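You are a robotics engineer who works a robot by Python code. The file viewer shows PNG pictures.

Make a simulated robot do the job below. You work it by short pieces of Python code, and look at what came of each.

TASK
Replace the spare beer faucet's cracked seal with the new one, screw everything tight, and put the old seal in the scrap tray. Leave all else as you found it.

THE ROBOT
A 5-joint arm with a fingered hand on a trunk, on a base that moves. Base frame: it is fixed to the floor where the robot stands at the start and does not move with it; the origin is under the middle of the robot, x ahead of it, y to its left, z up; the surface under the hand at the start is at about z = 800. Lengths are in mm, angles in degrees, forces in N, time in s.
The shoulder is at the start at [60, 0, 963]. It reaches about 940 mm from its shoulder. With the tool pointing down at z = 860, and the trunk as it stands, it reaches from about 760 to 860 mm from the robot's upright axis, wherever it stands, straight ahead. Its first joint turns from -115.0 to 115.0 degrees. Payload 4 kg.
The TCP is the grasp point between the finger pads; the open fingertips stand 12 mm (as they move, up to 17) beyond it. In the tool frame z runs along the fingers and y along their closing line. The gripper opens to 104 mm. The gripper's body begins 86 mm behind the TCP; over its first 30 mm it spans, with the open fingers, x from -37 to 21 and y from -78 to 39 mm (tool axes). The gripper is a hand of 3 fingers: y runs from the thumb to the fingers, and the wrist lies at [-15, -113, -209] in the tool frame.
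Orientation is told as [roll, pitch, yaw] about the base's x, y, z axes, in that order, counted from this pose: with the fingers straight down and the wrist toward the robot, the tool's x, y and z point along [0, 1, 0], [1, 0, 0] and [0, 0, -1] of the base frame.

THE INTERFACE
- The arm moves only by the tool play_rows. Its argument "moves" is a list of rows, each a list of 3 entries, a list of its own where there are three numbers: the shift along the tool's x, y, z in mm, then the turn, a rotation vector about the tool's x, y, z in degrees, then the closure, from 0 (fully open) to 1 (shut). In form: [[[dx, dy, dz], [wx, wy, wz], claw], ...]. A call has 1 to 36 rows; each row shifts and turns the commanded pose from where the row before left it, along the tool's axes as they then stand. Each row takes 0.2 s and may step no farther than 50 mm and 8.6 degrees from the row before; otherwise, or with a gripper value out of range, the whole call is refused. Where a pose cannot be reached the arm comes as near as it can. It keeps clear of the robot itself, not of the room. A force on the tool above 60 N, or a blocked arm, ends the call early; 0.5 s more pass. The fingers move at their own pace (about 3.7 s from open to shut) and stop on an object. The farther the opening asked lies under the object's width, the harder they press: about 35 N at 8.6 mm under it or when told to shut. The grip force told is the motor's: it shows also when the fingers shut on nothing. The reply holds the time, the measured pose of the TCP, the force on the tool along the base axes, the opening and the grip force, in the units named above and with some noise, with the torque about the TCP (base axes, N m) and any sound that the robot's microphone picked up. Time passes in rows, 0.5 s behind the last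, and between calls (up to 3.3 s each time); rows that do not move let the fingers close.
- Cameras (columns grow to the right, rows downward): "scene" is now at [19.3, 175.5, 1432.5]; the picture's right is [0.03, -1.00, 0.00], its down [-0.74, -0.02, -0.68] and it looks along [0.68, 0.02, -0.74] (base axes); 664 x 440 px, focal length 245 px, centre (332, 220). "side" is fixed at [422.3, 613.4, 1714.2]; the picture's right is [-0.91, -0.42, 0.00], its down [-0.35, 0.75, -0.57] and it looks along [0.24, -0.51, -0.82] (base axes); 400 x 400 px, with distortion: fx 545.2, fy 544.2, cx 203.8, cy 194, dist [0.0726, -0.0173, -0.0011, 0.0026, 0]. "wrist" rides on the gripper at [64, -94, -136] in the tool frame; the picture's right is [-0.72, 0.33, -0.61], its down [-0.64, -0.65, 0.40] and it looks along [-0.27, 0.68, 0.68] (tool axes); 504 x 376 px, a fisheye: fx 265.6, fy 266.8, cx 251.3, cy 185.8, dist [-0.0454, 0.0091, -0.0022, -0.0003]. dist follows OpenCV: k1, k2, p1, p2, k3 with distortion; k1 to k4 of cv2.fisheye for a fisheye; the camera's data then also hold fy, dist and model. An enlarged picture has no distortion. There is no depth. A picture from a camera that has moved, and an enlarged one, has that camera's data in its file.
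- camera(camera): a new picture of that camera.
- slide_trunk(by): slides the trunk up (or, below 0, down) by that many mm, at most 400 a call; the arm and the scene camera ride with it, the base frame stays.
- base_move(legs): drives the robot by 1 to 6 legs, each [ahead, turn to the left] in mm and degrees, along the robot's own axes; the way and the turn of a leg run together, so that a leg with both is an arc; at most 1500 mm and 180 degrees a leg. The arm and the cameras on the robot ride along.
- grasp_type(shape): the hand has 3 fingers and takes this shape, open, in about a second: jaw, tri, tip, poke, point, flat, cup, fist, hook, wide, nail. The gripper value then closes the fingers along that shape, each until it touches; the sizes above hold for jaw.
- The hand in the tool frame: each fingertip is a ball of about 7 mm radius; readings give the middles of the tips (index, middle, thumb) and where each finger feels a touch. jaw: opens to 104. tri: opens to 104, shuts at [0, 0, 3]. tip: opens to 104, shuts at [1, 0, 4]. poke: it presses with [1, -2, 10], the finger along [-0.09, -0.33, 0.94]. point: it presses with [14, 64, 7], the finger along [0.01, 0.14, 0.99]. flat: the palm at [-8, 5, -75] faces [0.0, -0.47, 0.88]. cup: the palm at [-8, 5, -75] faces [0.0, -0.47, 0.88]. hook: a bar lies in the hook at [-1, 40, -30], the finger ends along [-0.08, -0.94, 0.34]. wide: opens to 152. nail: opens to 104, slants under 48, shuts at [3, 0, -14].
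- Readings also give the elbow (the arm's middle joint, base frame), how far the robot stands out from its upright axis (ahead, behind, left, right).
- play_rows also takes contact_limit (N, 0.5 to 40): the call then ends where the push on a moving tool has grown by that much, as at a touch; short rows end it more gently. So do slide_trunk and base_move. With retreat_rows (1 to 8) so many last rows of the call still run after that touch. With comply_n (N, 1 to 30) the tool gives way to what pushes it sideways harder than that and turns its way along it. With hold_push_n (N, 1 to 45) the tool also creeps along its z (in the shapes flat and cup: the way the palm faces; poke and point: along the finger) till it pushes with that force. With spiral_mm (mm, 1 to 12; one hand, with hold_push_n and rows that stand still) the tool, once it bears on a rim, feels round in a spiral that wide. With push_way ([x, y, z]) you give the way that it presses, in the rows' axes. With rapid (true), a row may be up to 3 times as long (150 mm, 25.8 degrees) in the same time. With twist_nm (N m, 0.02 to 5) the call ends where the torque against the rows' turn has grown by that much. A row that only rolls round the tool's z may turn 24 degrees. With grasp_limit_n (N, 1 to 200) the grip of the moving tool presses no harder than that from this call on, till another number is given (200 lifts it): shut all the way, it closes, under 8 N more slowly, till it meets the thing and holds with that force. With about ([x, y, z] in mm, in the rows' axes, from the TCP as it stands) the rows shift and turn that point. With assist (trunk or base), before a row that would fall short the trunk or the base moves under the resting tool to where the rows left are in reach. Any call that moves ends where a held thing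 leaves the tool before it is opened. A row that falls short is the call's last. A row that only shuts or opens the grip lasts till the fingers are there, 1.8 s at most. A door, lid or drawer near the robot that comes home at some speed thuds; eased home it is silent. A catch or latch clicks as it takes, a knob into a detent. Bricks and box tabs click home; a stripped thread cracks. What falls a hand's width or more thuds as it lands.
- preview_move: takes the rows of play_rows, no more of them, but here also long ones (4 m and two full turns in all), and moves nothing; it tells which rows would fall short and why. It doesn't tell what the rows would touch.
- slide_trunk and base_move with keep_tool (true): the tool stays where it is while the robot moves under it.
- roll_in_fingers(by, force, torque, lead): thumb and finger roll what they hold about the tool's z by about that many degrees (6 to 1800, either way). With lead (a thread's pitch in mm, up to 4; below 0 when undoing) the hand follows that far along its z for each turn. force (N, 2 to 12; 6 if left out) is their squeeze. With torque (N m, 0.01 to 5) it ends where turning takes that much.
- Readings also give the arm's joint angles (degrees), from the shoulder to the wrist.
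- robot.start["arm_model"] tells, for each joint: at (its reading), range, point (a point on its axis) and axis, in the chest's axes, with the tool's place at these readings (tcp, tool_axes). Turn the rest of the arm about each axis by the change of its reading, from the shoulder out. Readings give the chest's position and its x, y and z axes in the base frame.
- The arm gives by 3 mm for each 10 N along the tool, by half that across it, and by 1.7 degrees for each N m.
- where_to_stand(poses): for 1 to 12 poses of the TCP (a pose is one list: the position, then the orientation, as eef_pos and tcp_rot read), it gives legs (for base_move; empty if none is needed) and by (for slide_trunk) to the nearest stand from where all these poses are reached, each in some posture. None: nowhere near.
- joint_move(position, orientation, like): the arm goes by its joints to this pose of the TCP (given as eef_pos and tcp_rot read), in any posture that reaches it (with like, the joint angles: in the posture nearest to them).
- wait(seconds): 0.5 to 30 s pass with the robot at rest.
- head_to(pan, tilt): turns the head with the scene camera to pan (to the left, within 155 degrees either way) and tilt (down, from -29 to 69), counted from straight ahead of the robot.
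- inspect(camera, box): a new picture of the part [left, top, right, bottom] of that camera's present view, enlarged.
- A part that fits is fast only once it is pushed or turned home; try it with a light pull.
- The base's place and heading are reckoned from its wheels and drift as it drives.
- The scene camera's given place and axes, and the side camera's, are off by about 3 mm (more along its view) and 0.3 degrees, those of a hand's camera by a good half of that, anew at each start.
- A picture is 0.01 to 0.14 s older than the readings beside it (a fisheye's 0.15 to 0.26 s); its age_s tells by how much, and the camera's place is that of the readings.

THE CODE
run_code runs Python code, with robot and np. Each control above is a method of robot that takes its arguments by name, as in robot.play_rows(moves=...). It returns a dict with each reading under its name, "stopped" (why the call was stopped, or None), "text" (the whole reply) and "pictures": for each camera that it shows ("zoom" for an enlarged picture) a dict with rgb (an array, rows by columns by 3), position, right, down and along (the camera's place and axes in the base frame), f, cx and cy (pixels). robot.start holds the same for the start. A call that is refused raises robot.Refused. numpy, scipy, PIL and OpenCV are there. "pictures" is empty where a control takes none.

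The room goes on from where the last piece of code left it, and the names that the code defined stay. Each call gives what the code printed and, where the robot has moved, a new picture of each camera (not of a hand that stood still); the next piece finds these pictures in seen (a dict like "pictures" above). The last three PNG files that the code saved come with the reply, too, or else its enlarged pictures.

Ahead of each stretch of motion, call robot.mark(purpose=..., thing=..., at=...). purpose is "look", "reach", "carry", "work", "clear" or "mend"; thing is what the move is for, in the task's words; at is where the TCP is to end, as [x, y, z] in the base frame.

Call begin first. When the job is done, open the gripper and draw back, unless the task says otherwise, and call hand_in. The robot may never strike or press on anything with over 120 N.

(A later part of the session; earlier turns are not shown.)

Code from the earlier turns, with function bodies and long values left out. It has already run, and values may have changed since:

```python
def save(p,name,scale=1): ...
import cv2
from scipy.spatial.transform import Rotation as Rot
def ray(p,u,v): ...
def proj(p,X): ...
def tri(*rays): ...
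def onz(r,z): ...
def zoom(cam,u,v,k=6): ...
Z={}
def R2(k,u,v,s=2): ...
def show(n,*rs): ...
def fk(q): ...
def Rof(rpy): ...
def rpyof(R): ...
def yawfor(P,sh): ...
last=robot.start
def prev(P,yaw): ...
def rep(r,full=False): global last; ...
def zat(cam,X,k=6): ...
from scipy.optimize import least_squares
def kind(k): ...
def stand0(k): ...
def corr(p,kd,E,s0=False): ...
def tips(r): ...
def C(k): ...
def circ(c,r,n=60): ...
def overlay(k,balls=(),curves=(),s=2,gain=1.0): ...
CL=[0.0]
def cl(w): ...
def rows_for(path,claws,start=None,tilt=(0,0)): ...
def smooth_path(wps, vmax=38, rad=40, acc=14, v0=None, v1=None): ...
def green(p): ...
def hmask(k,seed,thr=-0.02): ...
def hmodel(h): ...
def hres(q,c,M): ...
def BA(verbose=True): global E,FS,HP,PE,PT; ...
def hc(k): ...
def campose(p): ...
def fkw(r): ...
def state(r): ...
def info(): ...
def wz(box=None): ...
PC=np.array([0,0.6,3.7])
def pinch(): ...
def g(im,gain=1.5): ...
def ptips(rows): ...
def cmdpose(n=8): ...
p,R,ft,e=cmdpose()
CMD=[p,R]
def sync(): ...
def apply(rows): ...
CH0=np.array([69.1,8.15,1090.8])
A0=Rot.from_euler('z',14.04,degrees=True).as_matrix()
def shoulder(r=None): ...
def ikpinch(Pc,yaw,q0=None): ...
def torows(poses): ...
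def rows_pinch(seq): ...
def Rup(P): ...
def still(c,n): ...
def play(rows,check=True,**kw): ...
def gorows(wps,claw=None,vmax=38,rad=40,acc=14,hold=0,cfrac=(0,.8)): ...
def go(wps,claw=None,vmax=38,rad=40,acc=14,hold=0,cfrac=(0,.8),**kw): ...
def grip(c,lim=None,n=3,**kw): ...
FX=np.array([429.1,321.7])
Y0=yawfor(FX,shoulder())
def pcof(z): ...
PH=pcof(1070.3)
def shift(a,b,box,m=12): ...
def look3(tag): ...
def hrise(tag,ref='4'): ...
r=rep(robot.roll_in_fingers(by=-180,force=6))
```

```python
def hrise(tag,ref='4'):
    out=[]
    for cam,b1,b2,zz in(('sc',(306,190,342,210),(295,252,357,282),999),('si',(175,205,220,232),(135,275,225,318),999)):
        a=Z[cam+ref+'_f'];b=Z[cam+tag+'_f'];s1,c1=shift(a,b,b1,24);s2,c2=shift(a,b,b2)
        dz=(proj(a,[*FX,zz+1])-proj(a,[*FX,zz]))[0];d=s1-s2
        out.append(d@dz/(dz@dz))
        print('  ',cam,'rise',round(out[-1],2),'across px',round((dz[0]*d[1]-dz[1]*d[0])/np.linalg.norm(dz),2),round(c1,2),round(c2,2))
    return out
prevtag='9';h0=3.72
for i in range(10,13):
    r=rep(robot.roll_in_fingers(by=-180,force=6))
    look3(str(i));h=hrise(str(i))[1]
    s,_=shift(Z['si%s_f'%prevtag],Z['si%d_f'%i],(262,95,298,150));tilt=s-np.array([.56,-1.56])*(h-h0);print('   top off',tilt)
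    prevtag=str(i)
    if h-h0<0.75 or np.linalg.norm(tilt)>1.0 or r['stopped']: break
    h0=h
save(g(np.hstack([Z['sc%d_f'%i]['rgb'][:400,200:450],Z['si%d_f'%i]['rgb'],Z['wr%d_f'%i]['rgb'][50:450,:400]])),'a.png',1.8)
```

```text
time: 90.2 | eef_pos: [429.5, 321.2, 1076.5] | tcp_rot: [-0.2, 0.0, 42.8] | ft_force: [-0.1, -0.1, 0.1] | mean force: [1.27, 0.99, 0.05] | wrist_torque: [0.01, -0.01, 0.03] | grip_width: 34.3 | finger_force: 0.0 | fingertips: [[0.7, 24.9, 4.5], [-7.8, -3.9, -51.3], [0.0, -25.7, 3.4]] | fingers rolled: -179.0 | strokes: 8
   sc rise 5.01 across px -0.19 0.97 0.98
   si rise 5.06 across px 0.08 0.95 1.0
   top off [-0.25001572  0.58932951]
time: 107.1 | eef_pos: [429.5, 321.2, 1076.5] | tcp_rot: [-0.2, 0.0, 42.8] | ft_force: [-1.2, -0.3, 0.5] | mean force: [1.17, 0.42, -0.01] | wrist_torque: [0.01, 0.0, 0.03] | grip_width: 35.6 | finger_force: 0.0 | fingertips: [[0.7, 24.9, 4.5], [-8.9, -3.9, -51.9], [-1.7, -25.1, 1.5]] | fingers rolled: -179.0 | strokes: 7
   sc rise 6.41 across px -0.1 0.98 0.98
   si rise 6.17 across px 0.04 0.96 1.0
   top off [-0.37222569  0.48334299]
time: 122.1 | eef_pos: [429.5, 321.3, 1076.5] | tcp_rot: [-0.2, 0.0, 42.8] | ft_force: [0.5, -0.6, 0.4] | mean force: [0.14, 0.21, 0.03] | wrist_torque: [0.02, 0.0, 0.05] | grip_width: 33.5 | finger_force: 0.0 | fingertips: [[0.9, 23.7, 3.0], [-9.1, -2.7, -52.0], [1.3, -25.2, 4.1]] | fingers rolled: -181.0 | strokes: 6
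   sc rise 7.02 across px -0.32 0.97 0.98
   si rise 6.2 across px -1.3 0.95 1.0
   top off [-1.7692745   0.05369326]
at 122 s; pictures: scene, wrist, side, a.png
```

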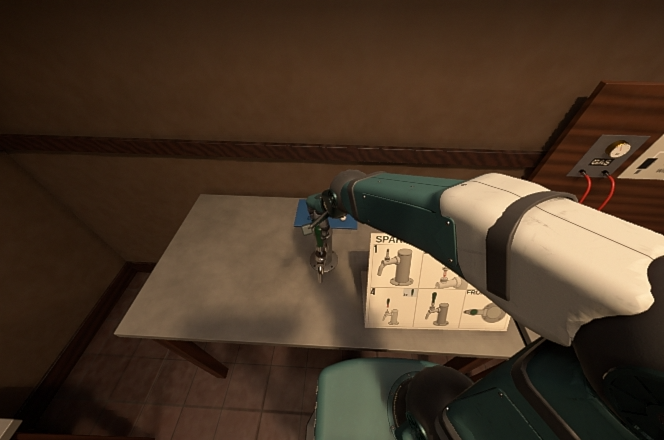

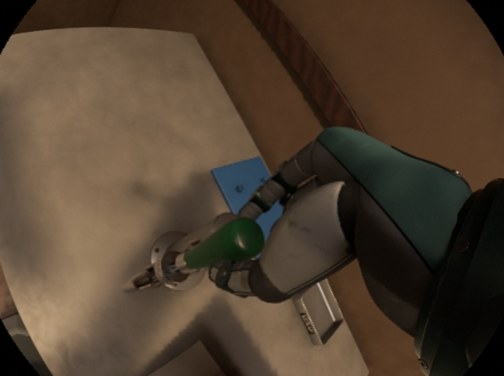

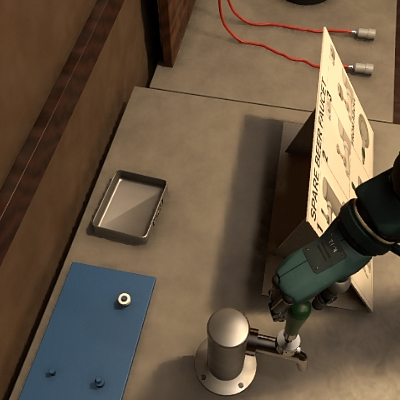

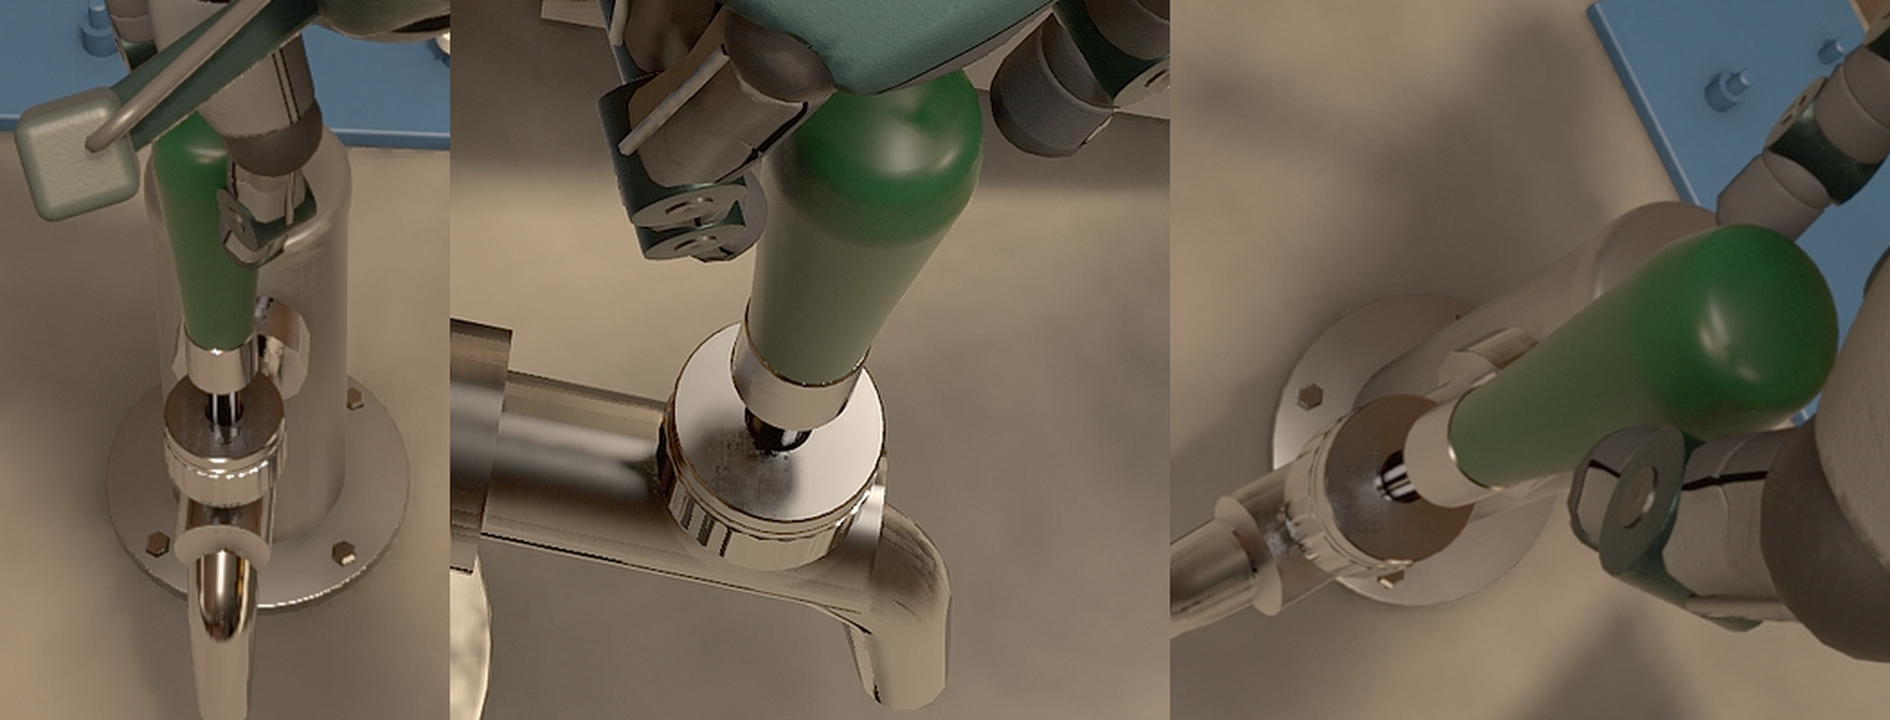

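```python
sync()
robot.mark(purpose='carry',thing='faucet handle',at=[760.3,474.8,897])
grip(1.0,7,n=2)
st13=last;look3('13');hrise('13')
x,y,z=CMD[0]
r=go([[x,y,z+22]],vmax=5,acc=4,contact_limit=5)
st14=last;look3('14')
save(g(np.hstack([Z['sc14_f']['rgb'][:400,200:450],Z['si14_f']['rgb']])),'a.png',2)
save(g(np.hstack([Z['wr13_f']['rgb'],Z['wr14_f']['rgb']])),'b.png',2)
```

```text
cmd [ 429.58  321.95 1075.  ] [-1.000e-02 -0.000e+00  4.269e+01]
time: 123.4 | eef_pos: [429.5, 321.3, 1076.3] | tcp_rot: [-0.2, 0.0, 42.8] | ft_force: [-0.9, -0.1, -0.4] | mean force: [0.32, 0.05, 0.25] | wrist_torque: [-0.02, -0.03, -0.02] | grip_width: 27.7 | finger_force: 7.2 | fingertips: [[0.0, 19.2, 3.8], [-8.5, -4.0, -53.0], [0.1, -20.0, 2.7]] | touch: [[0.5, 15.5, 3.3], -, [-0.8, -15.3, 1.2]] | joints allow a turn about the tool's z of: [0.0, 0.0]
  fused [ 428.9  322.4 1075.4] [-0.12  0.   42.81] force in tool [-0.18  0.27 -0.25] chest [67.9, 9.4, 1091.4]
   sc rise 6.2 across px 0.13 0.97 0.98
   si rise 7.25 across px 1.35 0.95 1.0
time: 124.9 | eef_pos: [429.7, 322.4, 1098.1] | tcp_rot: [-0.2, 0.0, 42.8] | ft_force: [-0.3, 0.1, -0.5] | wrist_torque: [-0.01, 0.01, 0.02] | grip_width: 27.7 | finger_force: 7.3 | fingertips: [[0.0, 19.2, 3.8], [-7.6, -3.4, -57.8], [0.1, -20.0, 2.7]] | touch: [[0.0, 15.1, 3.4], -, [-0.8, -15.0, 2.0]] | joints allow a turn about the tool's z of: [0.0, 0.0]
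  fused [ 429.   322.7 1096.9] [-0.12  0.   42.81] force in tool [ 0.28 -0.15  0.5 ] chest [67.9, 9.3, 1091.4]
at 125 s; pictures: scene, wrist, side, a.png
```

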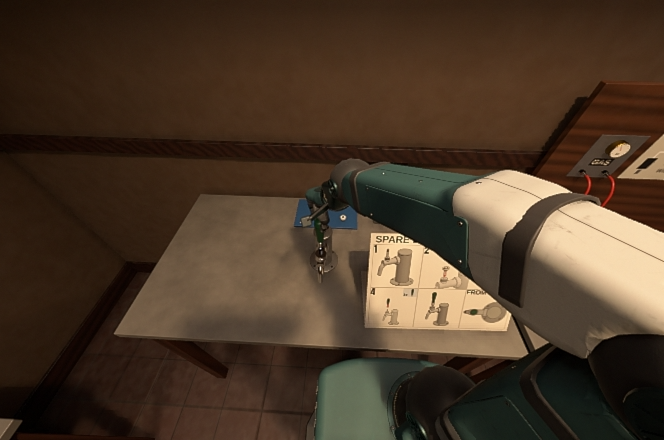

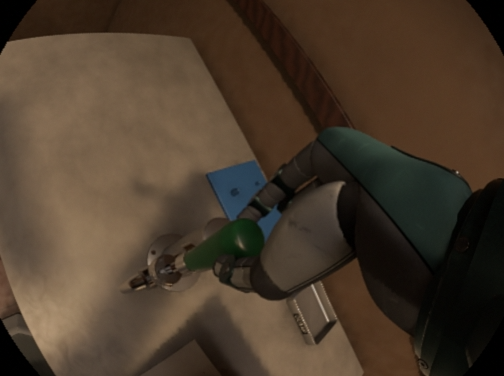

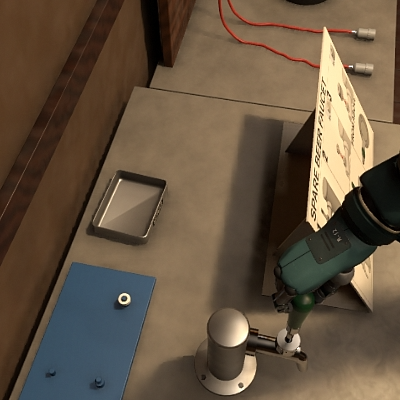

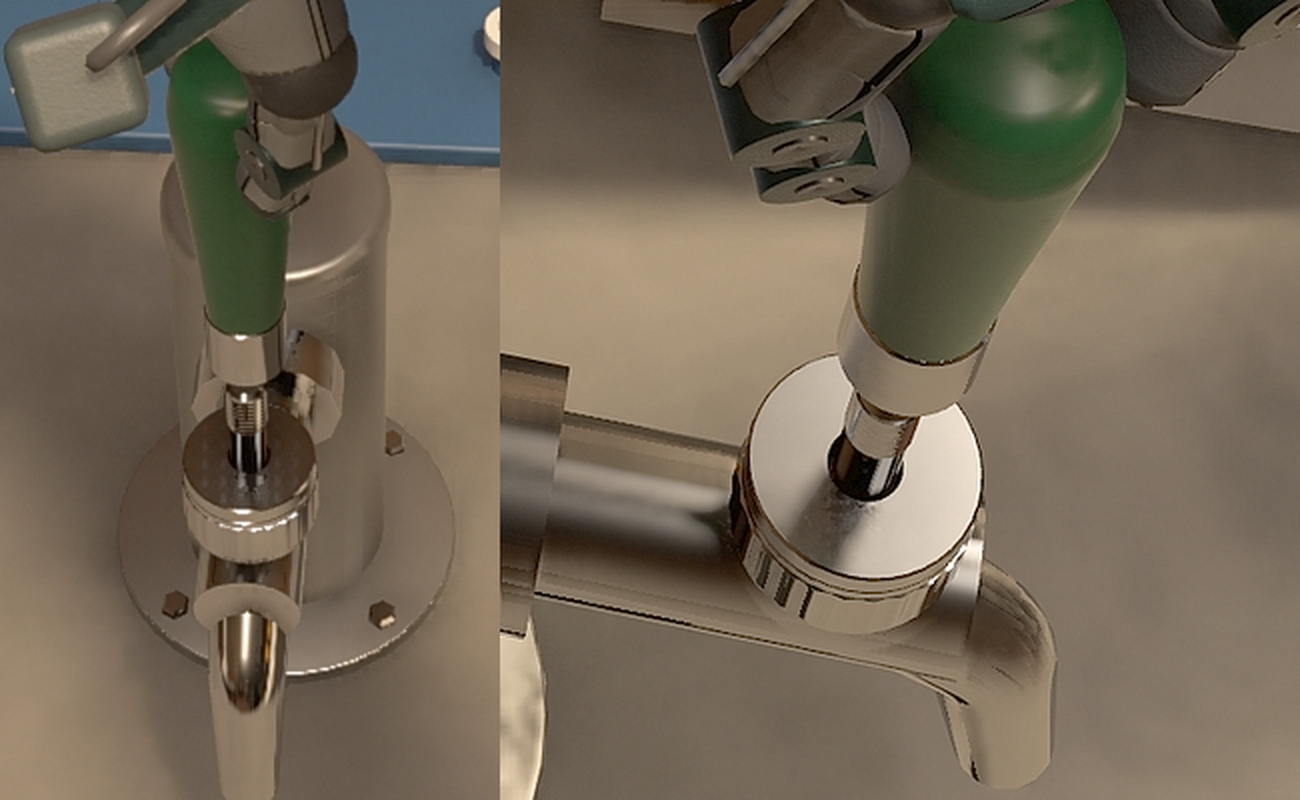

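```python
HPG=PT['pegH'].copy()
robot.mark(purpose='carry',thing='faucet handle',at=[HPG[0],HPG[1],897])
go([[470,341,1112],[610,405,1085],[HPG[0],HPG[1],975],[HPG[0],HPG[1],924]],vmax=36,acc=9,rad=[30,70,45],hold=2)
st15=last
def lookP(tag,X,wb=None):
    Z['wr%s_p'%tag]=wz(wb or [150,235,210,290]);Z['sc%s_p'%tag]=zat('scene',X,8);Z['si%s_p'%tag]=zat('side',X,8)
lookP('15',HPG+[0,0,10])
def tri_view(tag,curves,suffix='p',name='a.png',gain=1.5):
    a=overlay('wr%s_%s'%(tag,suffix),[],curves,gain=gain);b=overlay('sc%s_%s'%(tag,suffix),[],curves,gain=gain);c=overlay('si%s_%s'%(tag,suffix),[],curves,gain=gain)
    save(a,'a.png');save(np.hstack([b[:800,264:1064],c]),'b.png')
p,R=state(last);hb=p+R@[0,0,87.2]
tri_view('15',[circ(HPG,4,24),circ(HPG-[0,0,15],4,24),circ(hb,9,40),circ(hb+[0,0,17],9,40)])
```

```text
time: 128.9 | eef_pos: [760.7, 475.2, 922.6] | tcp_rot: [0.1, -0.1, 34.3] | ft_force: [-0.2, 0.2, -0.8] | mean force: [0.19, -0.02, -0.66] | wrist_torque: [0.01, 0.0, 0.02] | grip_width: 26.5 | finger_force: 7.0 | fingertips: [[0.0, 19.2, 3.8], [-7.6, -3.4, -57.8], [0.3, -19.9, 2.9]] | touch: [[0.4, 14.5, 2.3], -, [-0.7, -14.8, 1.8]] | joints allow a turn about the tool's z of: [0.0, 0.0]
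  fused [759.6 476.  923. ] [-0.06 -0.09 34.53] force in tool [-0.12  0.14  0.66] chest [68.0, 9.4, 1091.4]
at 129 s; pictures: scene, wrist, side, a.png, b.png
```

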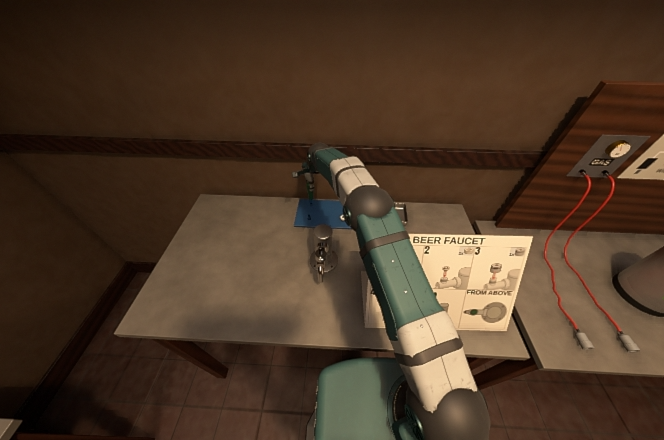

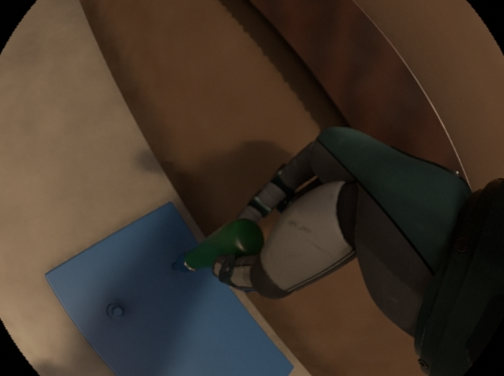

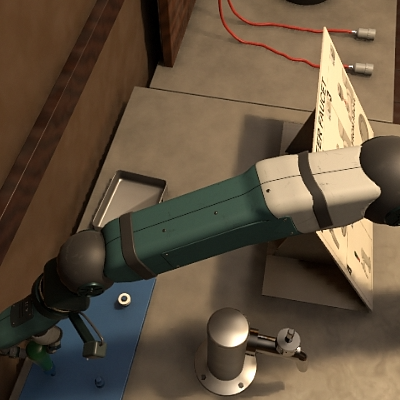

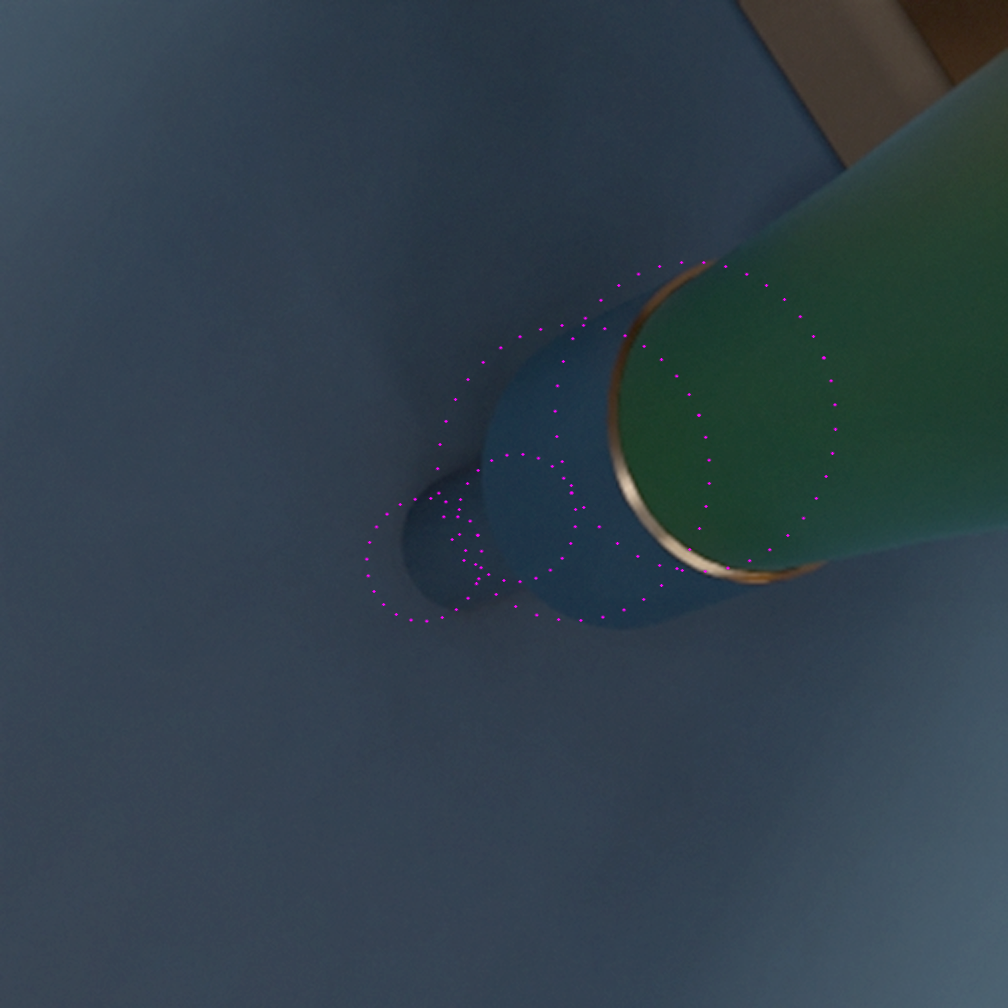

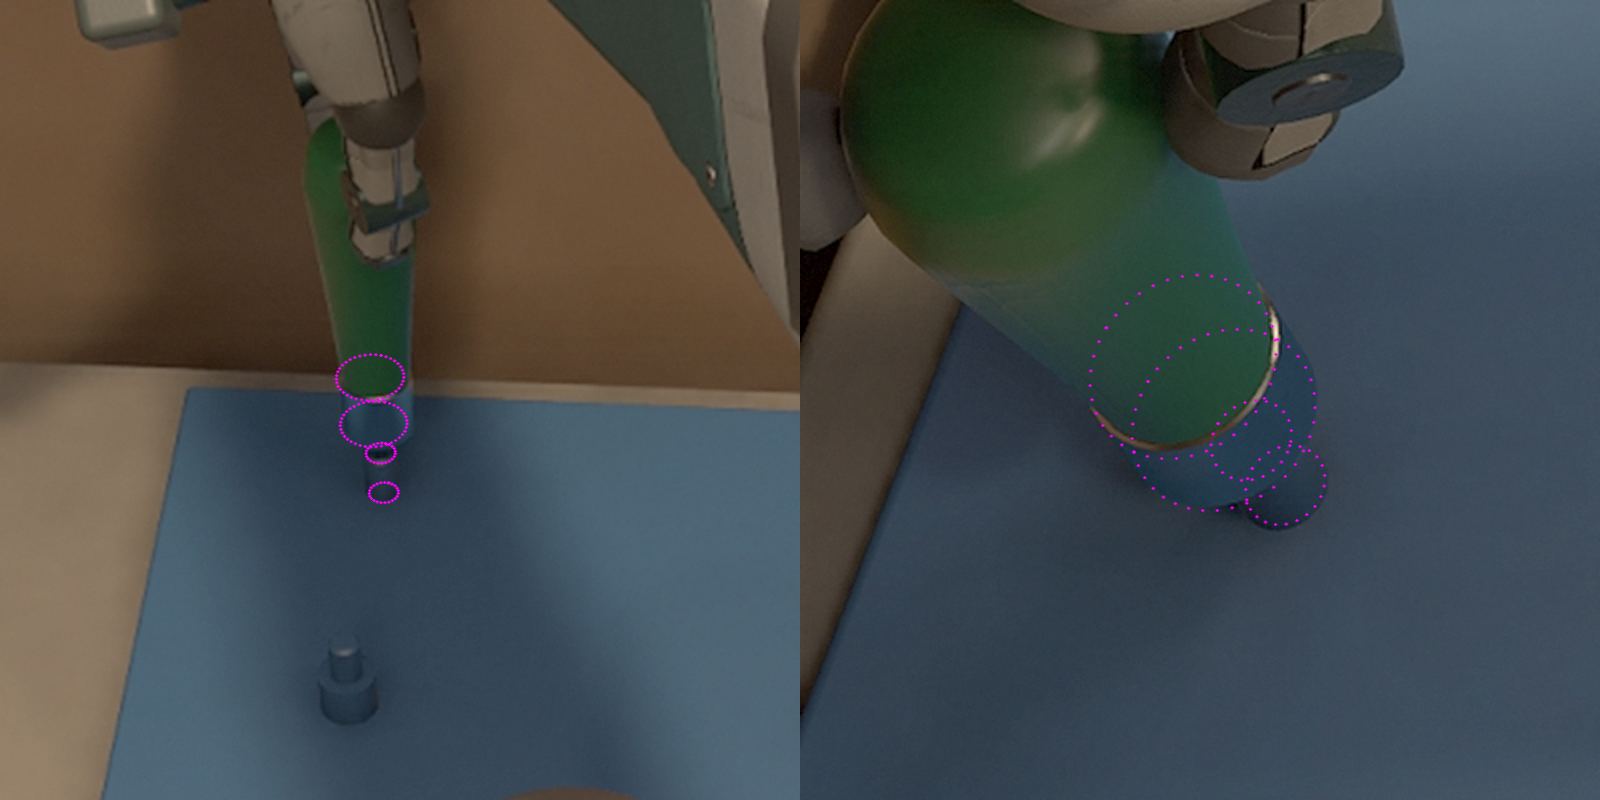

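```python
from scipy.ndimage import map_coordinates, gaussian_filter
from scipy.optimize import minimize
def arcpts(q,c,r,arc,n=60):
    v=q['position']-c;a0=np.arctan2(v[1],v[0]);t=a0+np.radians(np.linspace(arc[0],arc[1],n))
    e=np.stack([np.cos(t),np.sin(t),0*t],1);u=proj(q,c+r*e)
    tg=proj(q,c+r*np.stack([np.cos(t+1e-3),np.sin(t+1e-3),0*t],1))-u
    nn=np.stack([tg[:,1],-tg[:,0]],1);return u,nn/np.linalg.norm(nn,axis=1)[:,None]
def fitimg(k,circles,rng=3.0,sg=None):
    # circles: (centre, radius, arc) moved together in the picture; gives the ray through the first centre
    q=C(k);c0=np.array(circles[0][0],float);ppm=q['f']/((c0-q['position'])@q['along'])
    im=np.sqrt(q['rgb'].astype(float)+4);s=sg or max(.8,ppm*.15)
    gx=np.stack([gaussian_filter(im[...,i],s,order=(0,1)) for i in range(3)]);gy=np.stack([gaussian_filter(im[...,i],s,order=(1,0)) for i in range(3)])
    U,N=map(np.vstack,zip(*[arcpts(q,np.array(c,float),r,a) for c,r,a in circles]))
    def sc(d):
        xy=[U[:,1]+d[1]-.5,U[:,0]+d[0]-.5]
        e=np.sqrt(sum((map_coordinates(gx[i],xy,order=1)*N[:,0]+map_coordinates(gy[i],xy,order=1)*N[:,1])**2 for i in range(3)))
        return -np.mean(np.sqrt(e))
    G=np.linspace(-rng*ppm,rng*ppm,31);best=min(((sc((a,b)),a,b) for a in G for b in G))
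    d=minimize(sc,best[1:],method='Nelder-Mead',options=dict(xatol=.02,fatol=1e-6,initial_simplex=np.array(best[1:])+np.array([[0,0],[.5,0],[0,.5]]))).x
    u=proj(q,c0)[0]+d
    return ray(q,*u),u,U+d,-sc(d)
DR={}
def fit3(keys,circles,rng=3.0,name=''):
    rs=[]
    for k in keys:
        r_,u,U,s=fitimg(k,circles,rng);rs.append(r_);DR.setdefault(k,[]).append(U)
    X,e=tri(*rs);print(name,X.round(2),np.round(e,2));return X,rs
def showfits(keys,name='a.png',size=520,gain=1.7):
    out=[]
    for k in keys:
        U=np.vstack(DR[k]);c=(U.min(0)+U.max(0))/2;w=(U.max(0)-U.min(0)).max()*.75;s=size/(2*w)
        M=np.array([[s,0,-s*(c[0]-w-.5)-.5],[0,s,-s*(c[1]-w-.5)-.5]])
        im=g(cv2.warpAffine(Z[k]['rgb'],M,(size,size),flags=cv2.INTER_CUBIC),gain)
        for u in ((U-(c-w))*s)[::3]: cv2.circle(im,(int(u[0]*16-8),int(u[1]*16-8)),16,(255,0,255),-1,cv2.LINE_AA,4)
        out.append(im);DR[k]=[]
    save(np.hstack(out),name)
K=['wr15_p','sc15_p','si15_p']
for rr in(9,9.25,9.5,9.75): print(rr,[round(fitimg(k,[(hb+[0,-1.5,1],rr,(-85,85))],4)[3],3) for k in K])
for rr in(3.8,4,4.2,4.4): print(rr,[round(fitimg(k,[(HPG-[0,0,15],rr,(-85,85))],4)[3],3) for k in K])
Xf,_=fit3(K,[(hb+[0,-1.5,1],9.5,(-85,85))],4,'ferrule');Xp,_=fit3(K,[(HPG-[0,0,15],4.2,(-85,85))],3,'peg base')
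print(Xf-Xp);showfits(K)
```

```text
9 [np.float64(0.432), np.float64(0.721), np.float64(1.265)]
9.25 [np.float64(0.472), np.float64(0.721), np.float64(0.667)]
9.5 [np.float64(0.469), np.float64(0.713), np.float64(0.686)]
9.75 [np.float64(0.415), np.float64(0.7), np.float64(0.638)]
3.8 [np.float64(0.484), np.float64(0.728), np.float64(0.725)]
4 [np.float64(0.503), np.float64(0.749), np.float64(0.746)]
4.2 [np.float64(0.543), np.float64(0.764), np.float64(0.824)]
4.4 [np.float64(0.582), np.float64(0.776), np.float64(0.868)]
ferrule [762.34 475.   833.71] [1.62 0.77 0.92]
peg base [761.35 475.12 809.59] [1.67 0.59 1.15]
[ 0.98066379 -0.11720699 24.12446048]
at 129 s; pictures: a.png
```

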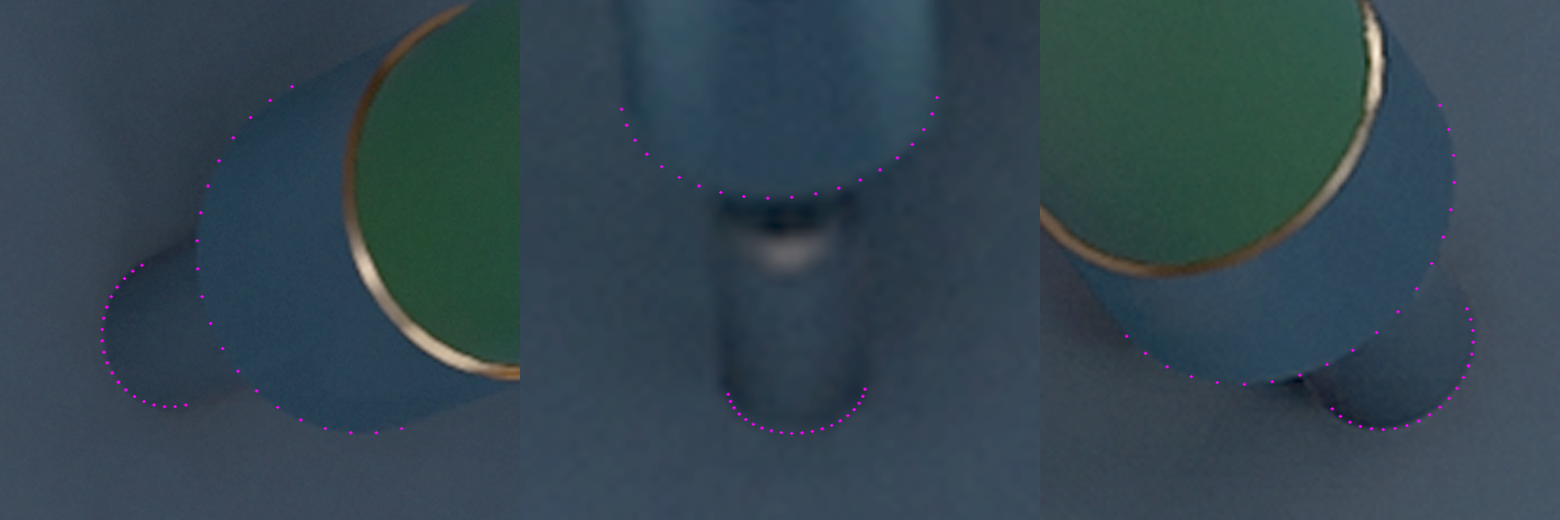

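```python
Xf,rf=fit3(K,[(hb+[0,-1.5,1],9.4,(-85,85))],4,'ferrule');Xp,rp=fit3(K,[(HPG-[0,0,15],4.45,(-85,85))],3,'peg base');print(Xf-Xp)
for k in K: DR[k]=[]
K14=['wr14_f','sc14_f','si14_f'];B=PT['bonnet']
X14,_=fit3(K14,[(B+[0,0,43.5],9.4,(-85,85))],2,'ferrule14')
Xb,_=fit3(K14,[(B,15.6,(-130,130))],1.5,'bonnet')
p,R=state(st14);t14=R.T@(X14-p);print('in tool',t14)
showfits(K14)
Z['wr15_f']=wz();print('shift in hand',shift(Z['wr14_f'],Z['wr15_f'],(150,285,175,322)),shift(Z['wr14_f'],Z['wr15_f'],(300,170,375,260)))
p,R=state(st15);X15=p+R@t14;print('pred',X15)
for a,b in zip(rf,rp): print(onz(a,X15[2])-onz(b,809.7),onz(b,809.7))
```

```text
ferrule [762.27 474.98 833.62] [1.59 0.72 0.94]
peg base [761.5  475.04 809.88] [1.68 0.66 1.11]
[ 0.77261912 -0.06595439 23.73801451]
ferrule14 [ 429.54  321.01 1008.57] [0.6  0.55 0.07]
bonnet [429.23 321.93 965.71] [1.19 1.08 0.18]
in tool [-1.42224914 -0.8055228  88.32427567]
shift in hand (array([ 2.75, -5.5 ]), 0.4079347848892212) (array([-1. ,  1.5]), 0.6970911622047424)
pred [759.94214675 474.32502508 834.63993864]
[ 0.08955888 -0.15425443 24.93993864] [763.39916721 474.75665813 809.7       ]
[-0.5133102  -0.57385283 24.93993864] [760.90996371 475.35019235 809.7       ]
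[ 0.49112694  0.21032739 24.93993864] [760.37918396 474.99941139 809.7       ]
at 129 s; pictures: a.png
```

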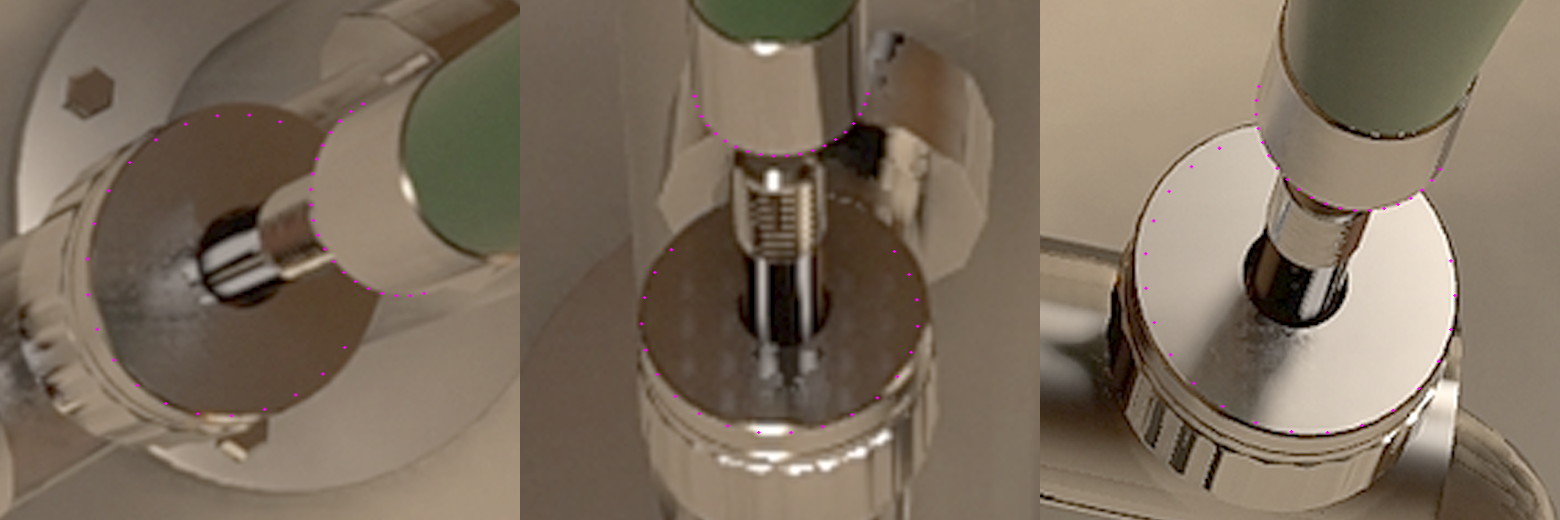

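```python
x,y,z=CMD[0]+[-.3,.15,0]
robot.mark(purpose='carry',thing='faucet handle',at=[x,y,z-25.5])
go([[x,y,z-3],[x,y,z-25.5]],vmax=3,acc=3,rad=2,contact_limit=3,hold=2)
st16=last;lookP('16',HPG+[0,0,10])
def raw3(tag,suf='p',name='a.png',s=1.5):
    a=Z['wr%s_%s'%(tag,suf)]['rgb'];a=cv2.resize(a,(int(a.shape[1]*400/a.shape[0]),400),interpolation=cv2.INTER_AREA)
    save(g(np.hstack([a,Z['sc%s_%s'%(tag,suf)]['rgb'][20:420,182:482],Z['si%s_%s'%(tag,suf)]['rgb']])),name,s)
raw3('16')
```

```text
time: 131.5 | eef_pos: [759.2, 475.0, 899.3] | tcp_rot: [0.0, -0.1, 34.3] | ft_force: [-0.2, -0.7, 1.0] | mean force: [-0.12, 0.0, 0.89] | wrist_torque: [-0.01, -0.03, -0.04] | grip_width: 27.1 | finger_force: 7.0 | fingertips: [[0.0, 19.2, 3.8], [-7.6, -3.4, -57.8], [1.6, -19.6, 2.7]] | touch: [[-0.1, 14.6, 2.5], -, [0.3, -15.2, 2.0]] | joints allow a turn about the tool's z of: [0.0, 0.0]
  fused [759.6 475.1 899. ] [-0.07 -0.1  34.43] force in tool [ 0.07 -0.1  -0.89] chest [67.8, 9.4, 1091.4]
at 132 s; pictures: scene, wrist, side, a.png
```

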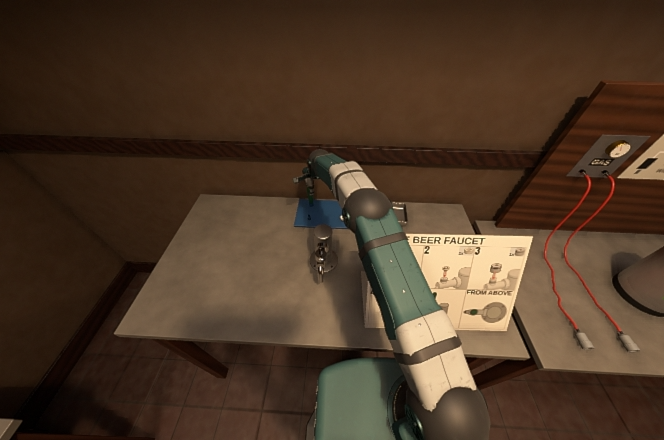

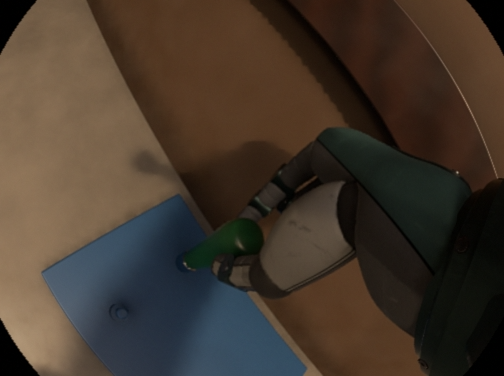

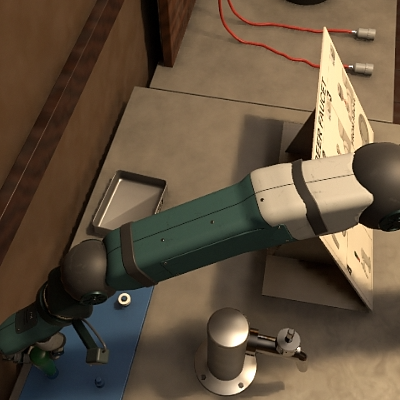

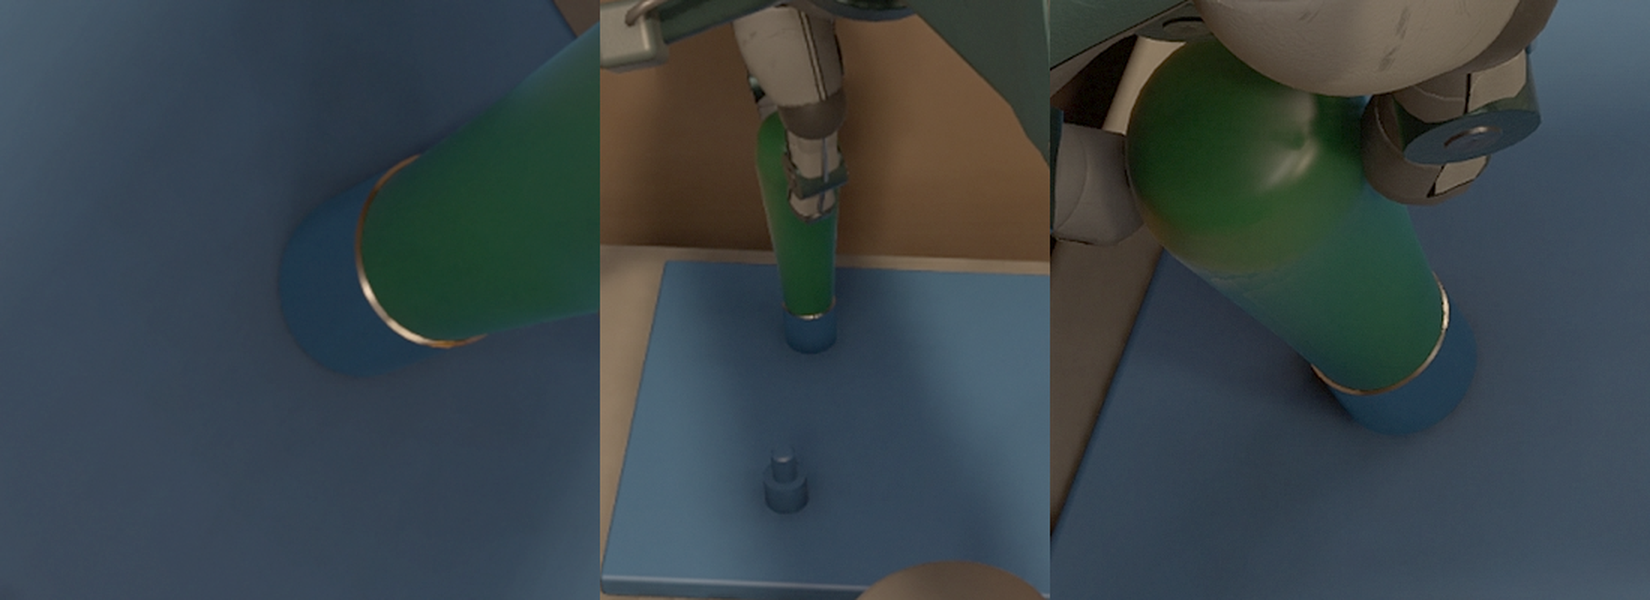

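```python
HPICK=CMD[0].copy();Z['wr16_f']=wz();Z['wr16_b']=wz([90,285,150,340])
robot.mark(purpose='clear',thing='faucet handle',at=[HPICK[0],HPICK[1],950])
grip(cl(44),n=2)
robot.mark(purpose='reach',thing='bonnet nut',at=[*FX,961])
FX=np.array([429.5,321.9])
go([[HPICK[0],HPICK[1],985],[570,385,1050],[*FX,1050],[*FX,990]],rad=[50,70,35],acc=12,hold=2)
st17=last
Z['wr17_f']=wz();Z['sc17_f']=zoom('scene',322,252,6);Z['si17_f']=zoom('side',292,333,5)
Z['sc17_m']=zoom('scene',335,205,6)
save(g(np.hstack([Z['wr17_f']['rgb'][40:480],Z['sc17_m']['rgb'][:,50:450]])),'a.png',2)
save(g(np.hstack([Z['sc17_f']['rgb'][:400,200:450],Z['si17_f']['rgb']])),'b.png',2)
```

```text
time: 132.8 | eef_pos: [760.4, 475.4, 899.7] | tcp_rot: [0.1, -0.1, 34.3] | ft_force: [0.2, -0.2, 0.1] | mean force: [-0.04, -0.07, 0.57] | wrist_torque: [0.0, -0.04, 0.0] | grip_width: 44.8 | finger_force: 0.0 | fingertips: [[-0.1, 28.5, 4.5], [-8.5, -4.5, -48.1], [0.6, -30.0, 3.8]] | joints allow a turn about the tool's z of: [0.0, 0.0]
  fused [759.7 475.  898.5] [-6.000e-02  1.000e-02  3.443e+01] force in tool [-0.04 -0.07 -0.57] chest [67.9, 9.4, 1091.4]
time: 136.7 | eef_pos: [427.9, 322.1, 990.3] | tcp_rot: [0.1, 0.0, 42.5] | ft_force: [-0.2, -0.3, 0.1] | mean force: [-0.06, 0.27, -0.29] | wrist_torque: [-0.01, -0.05, 0.02] | grip_width: 44.9 | finger_force: 0.1 | fingertips: [[-0.1, 28.5, 4.5], [-9.0, -4.1, -46.7], [0.6, -30.0, 3.8]] | joints allow a turn about the tool's z of: [0.0, 0.0]
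  fused [427.9 322.5 990. ] [ 0.18 -0.   42.42] force in tool [0.24 0.14 0.29] chest [67.8, 9.3, 1091.4]
at 137 s; pictures: scene, wrist, side, a.png, b.png
```

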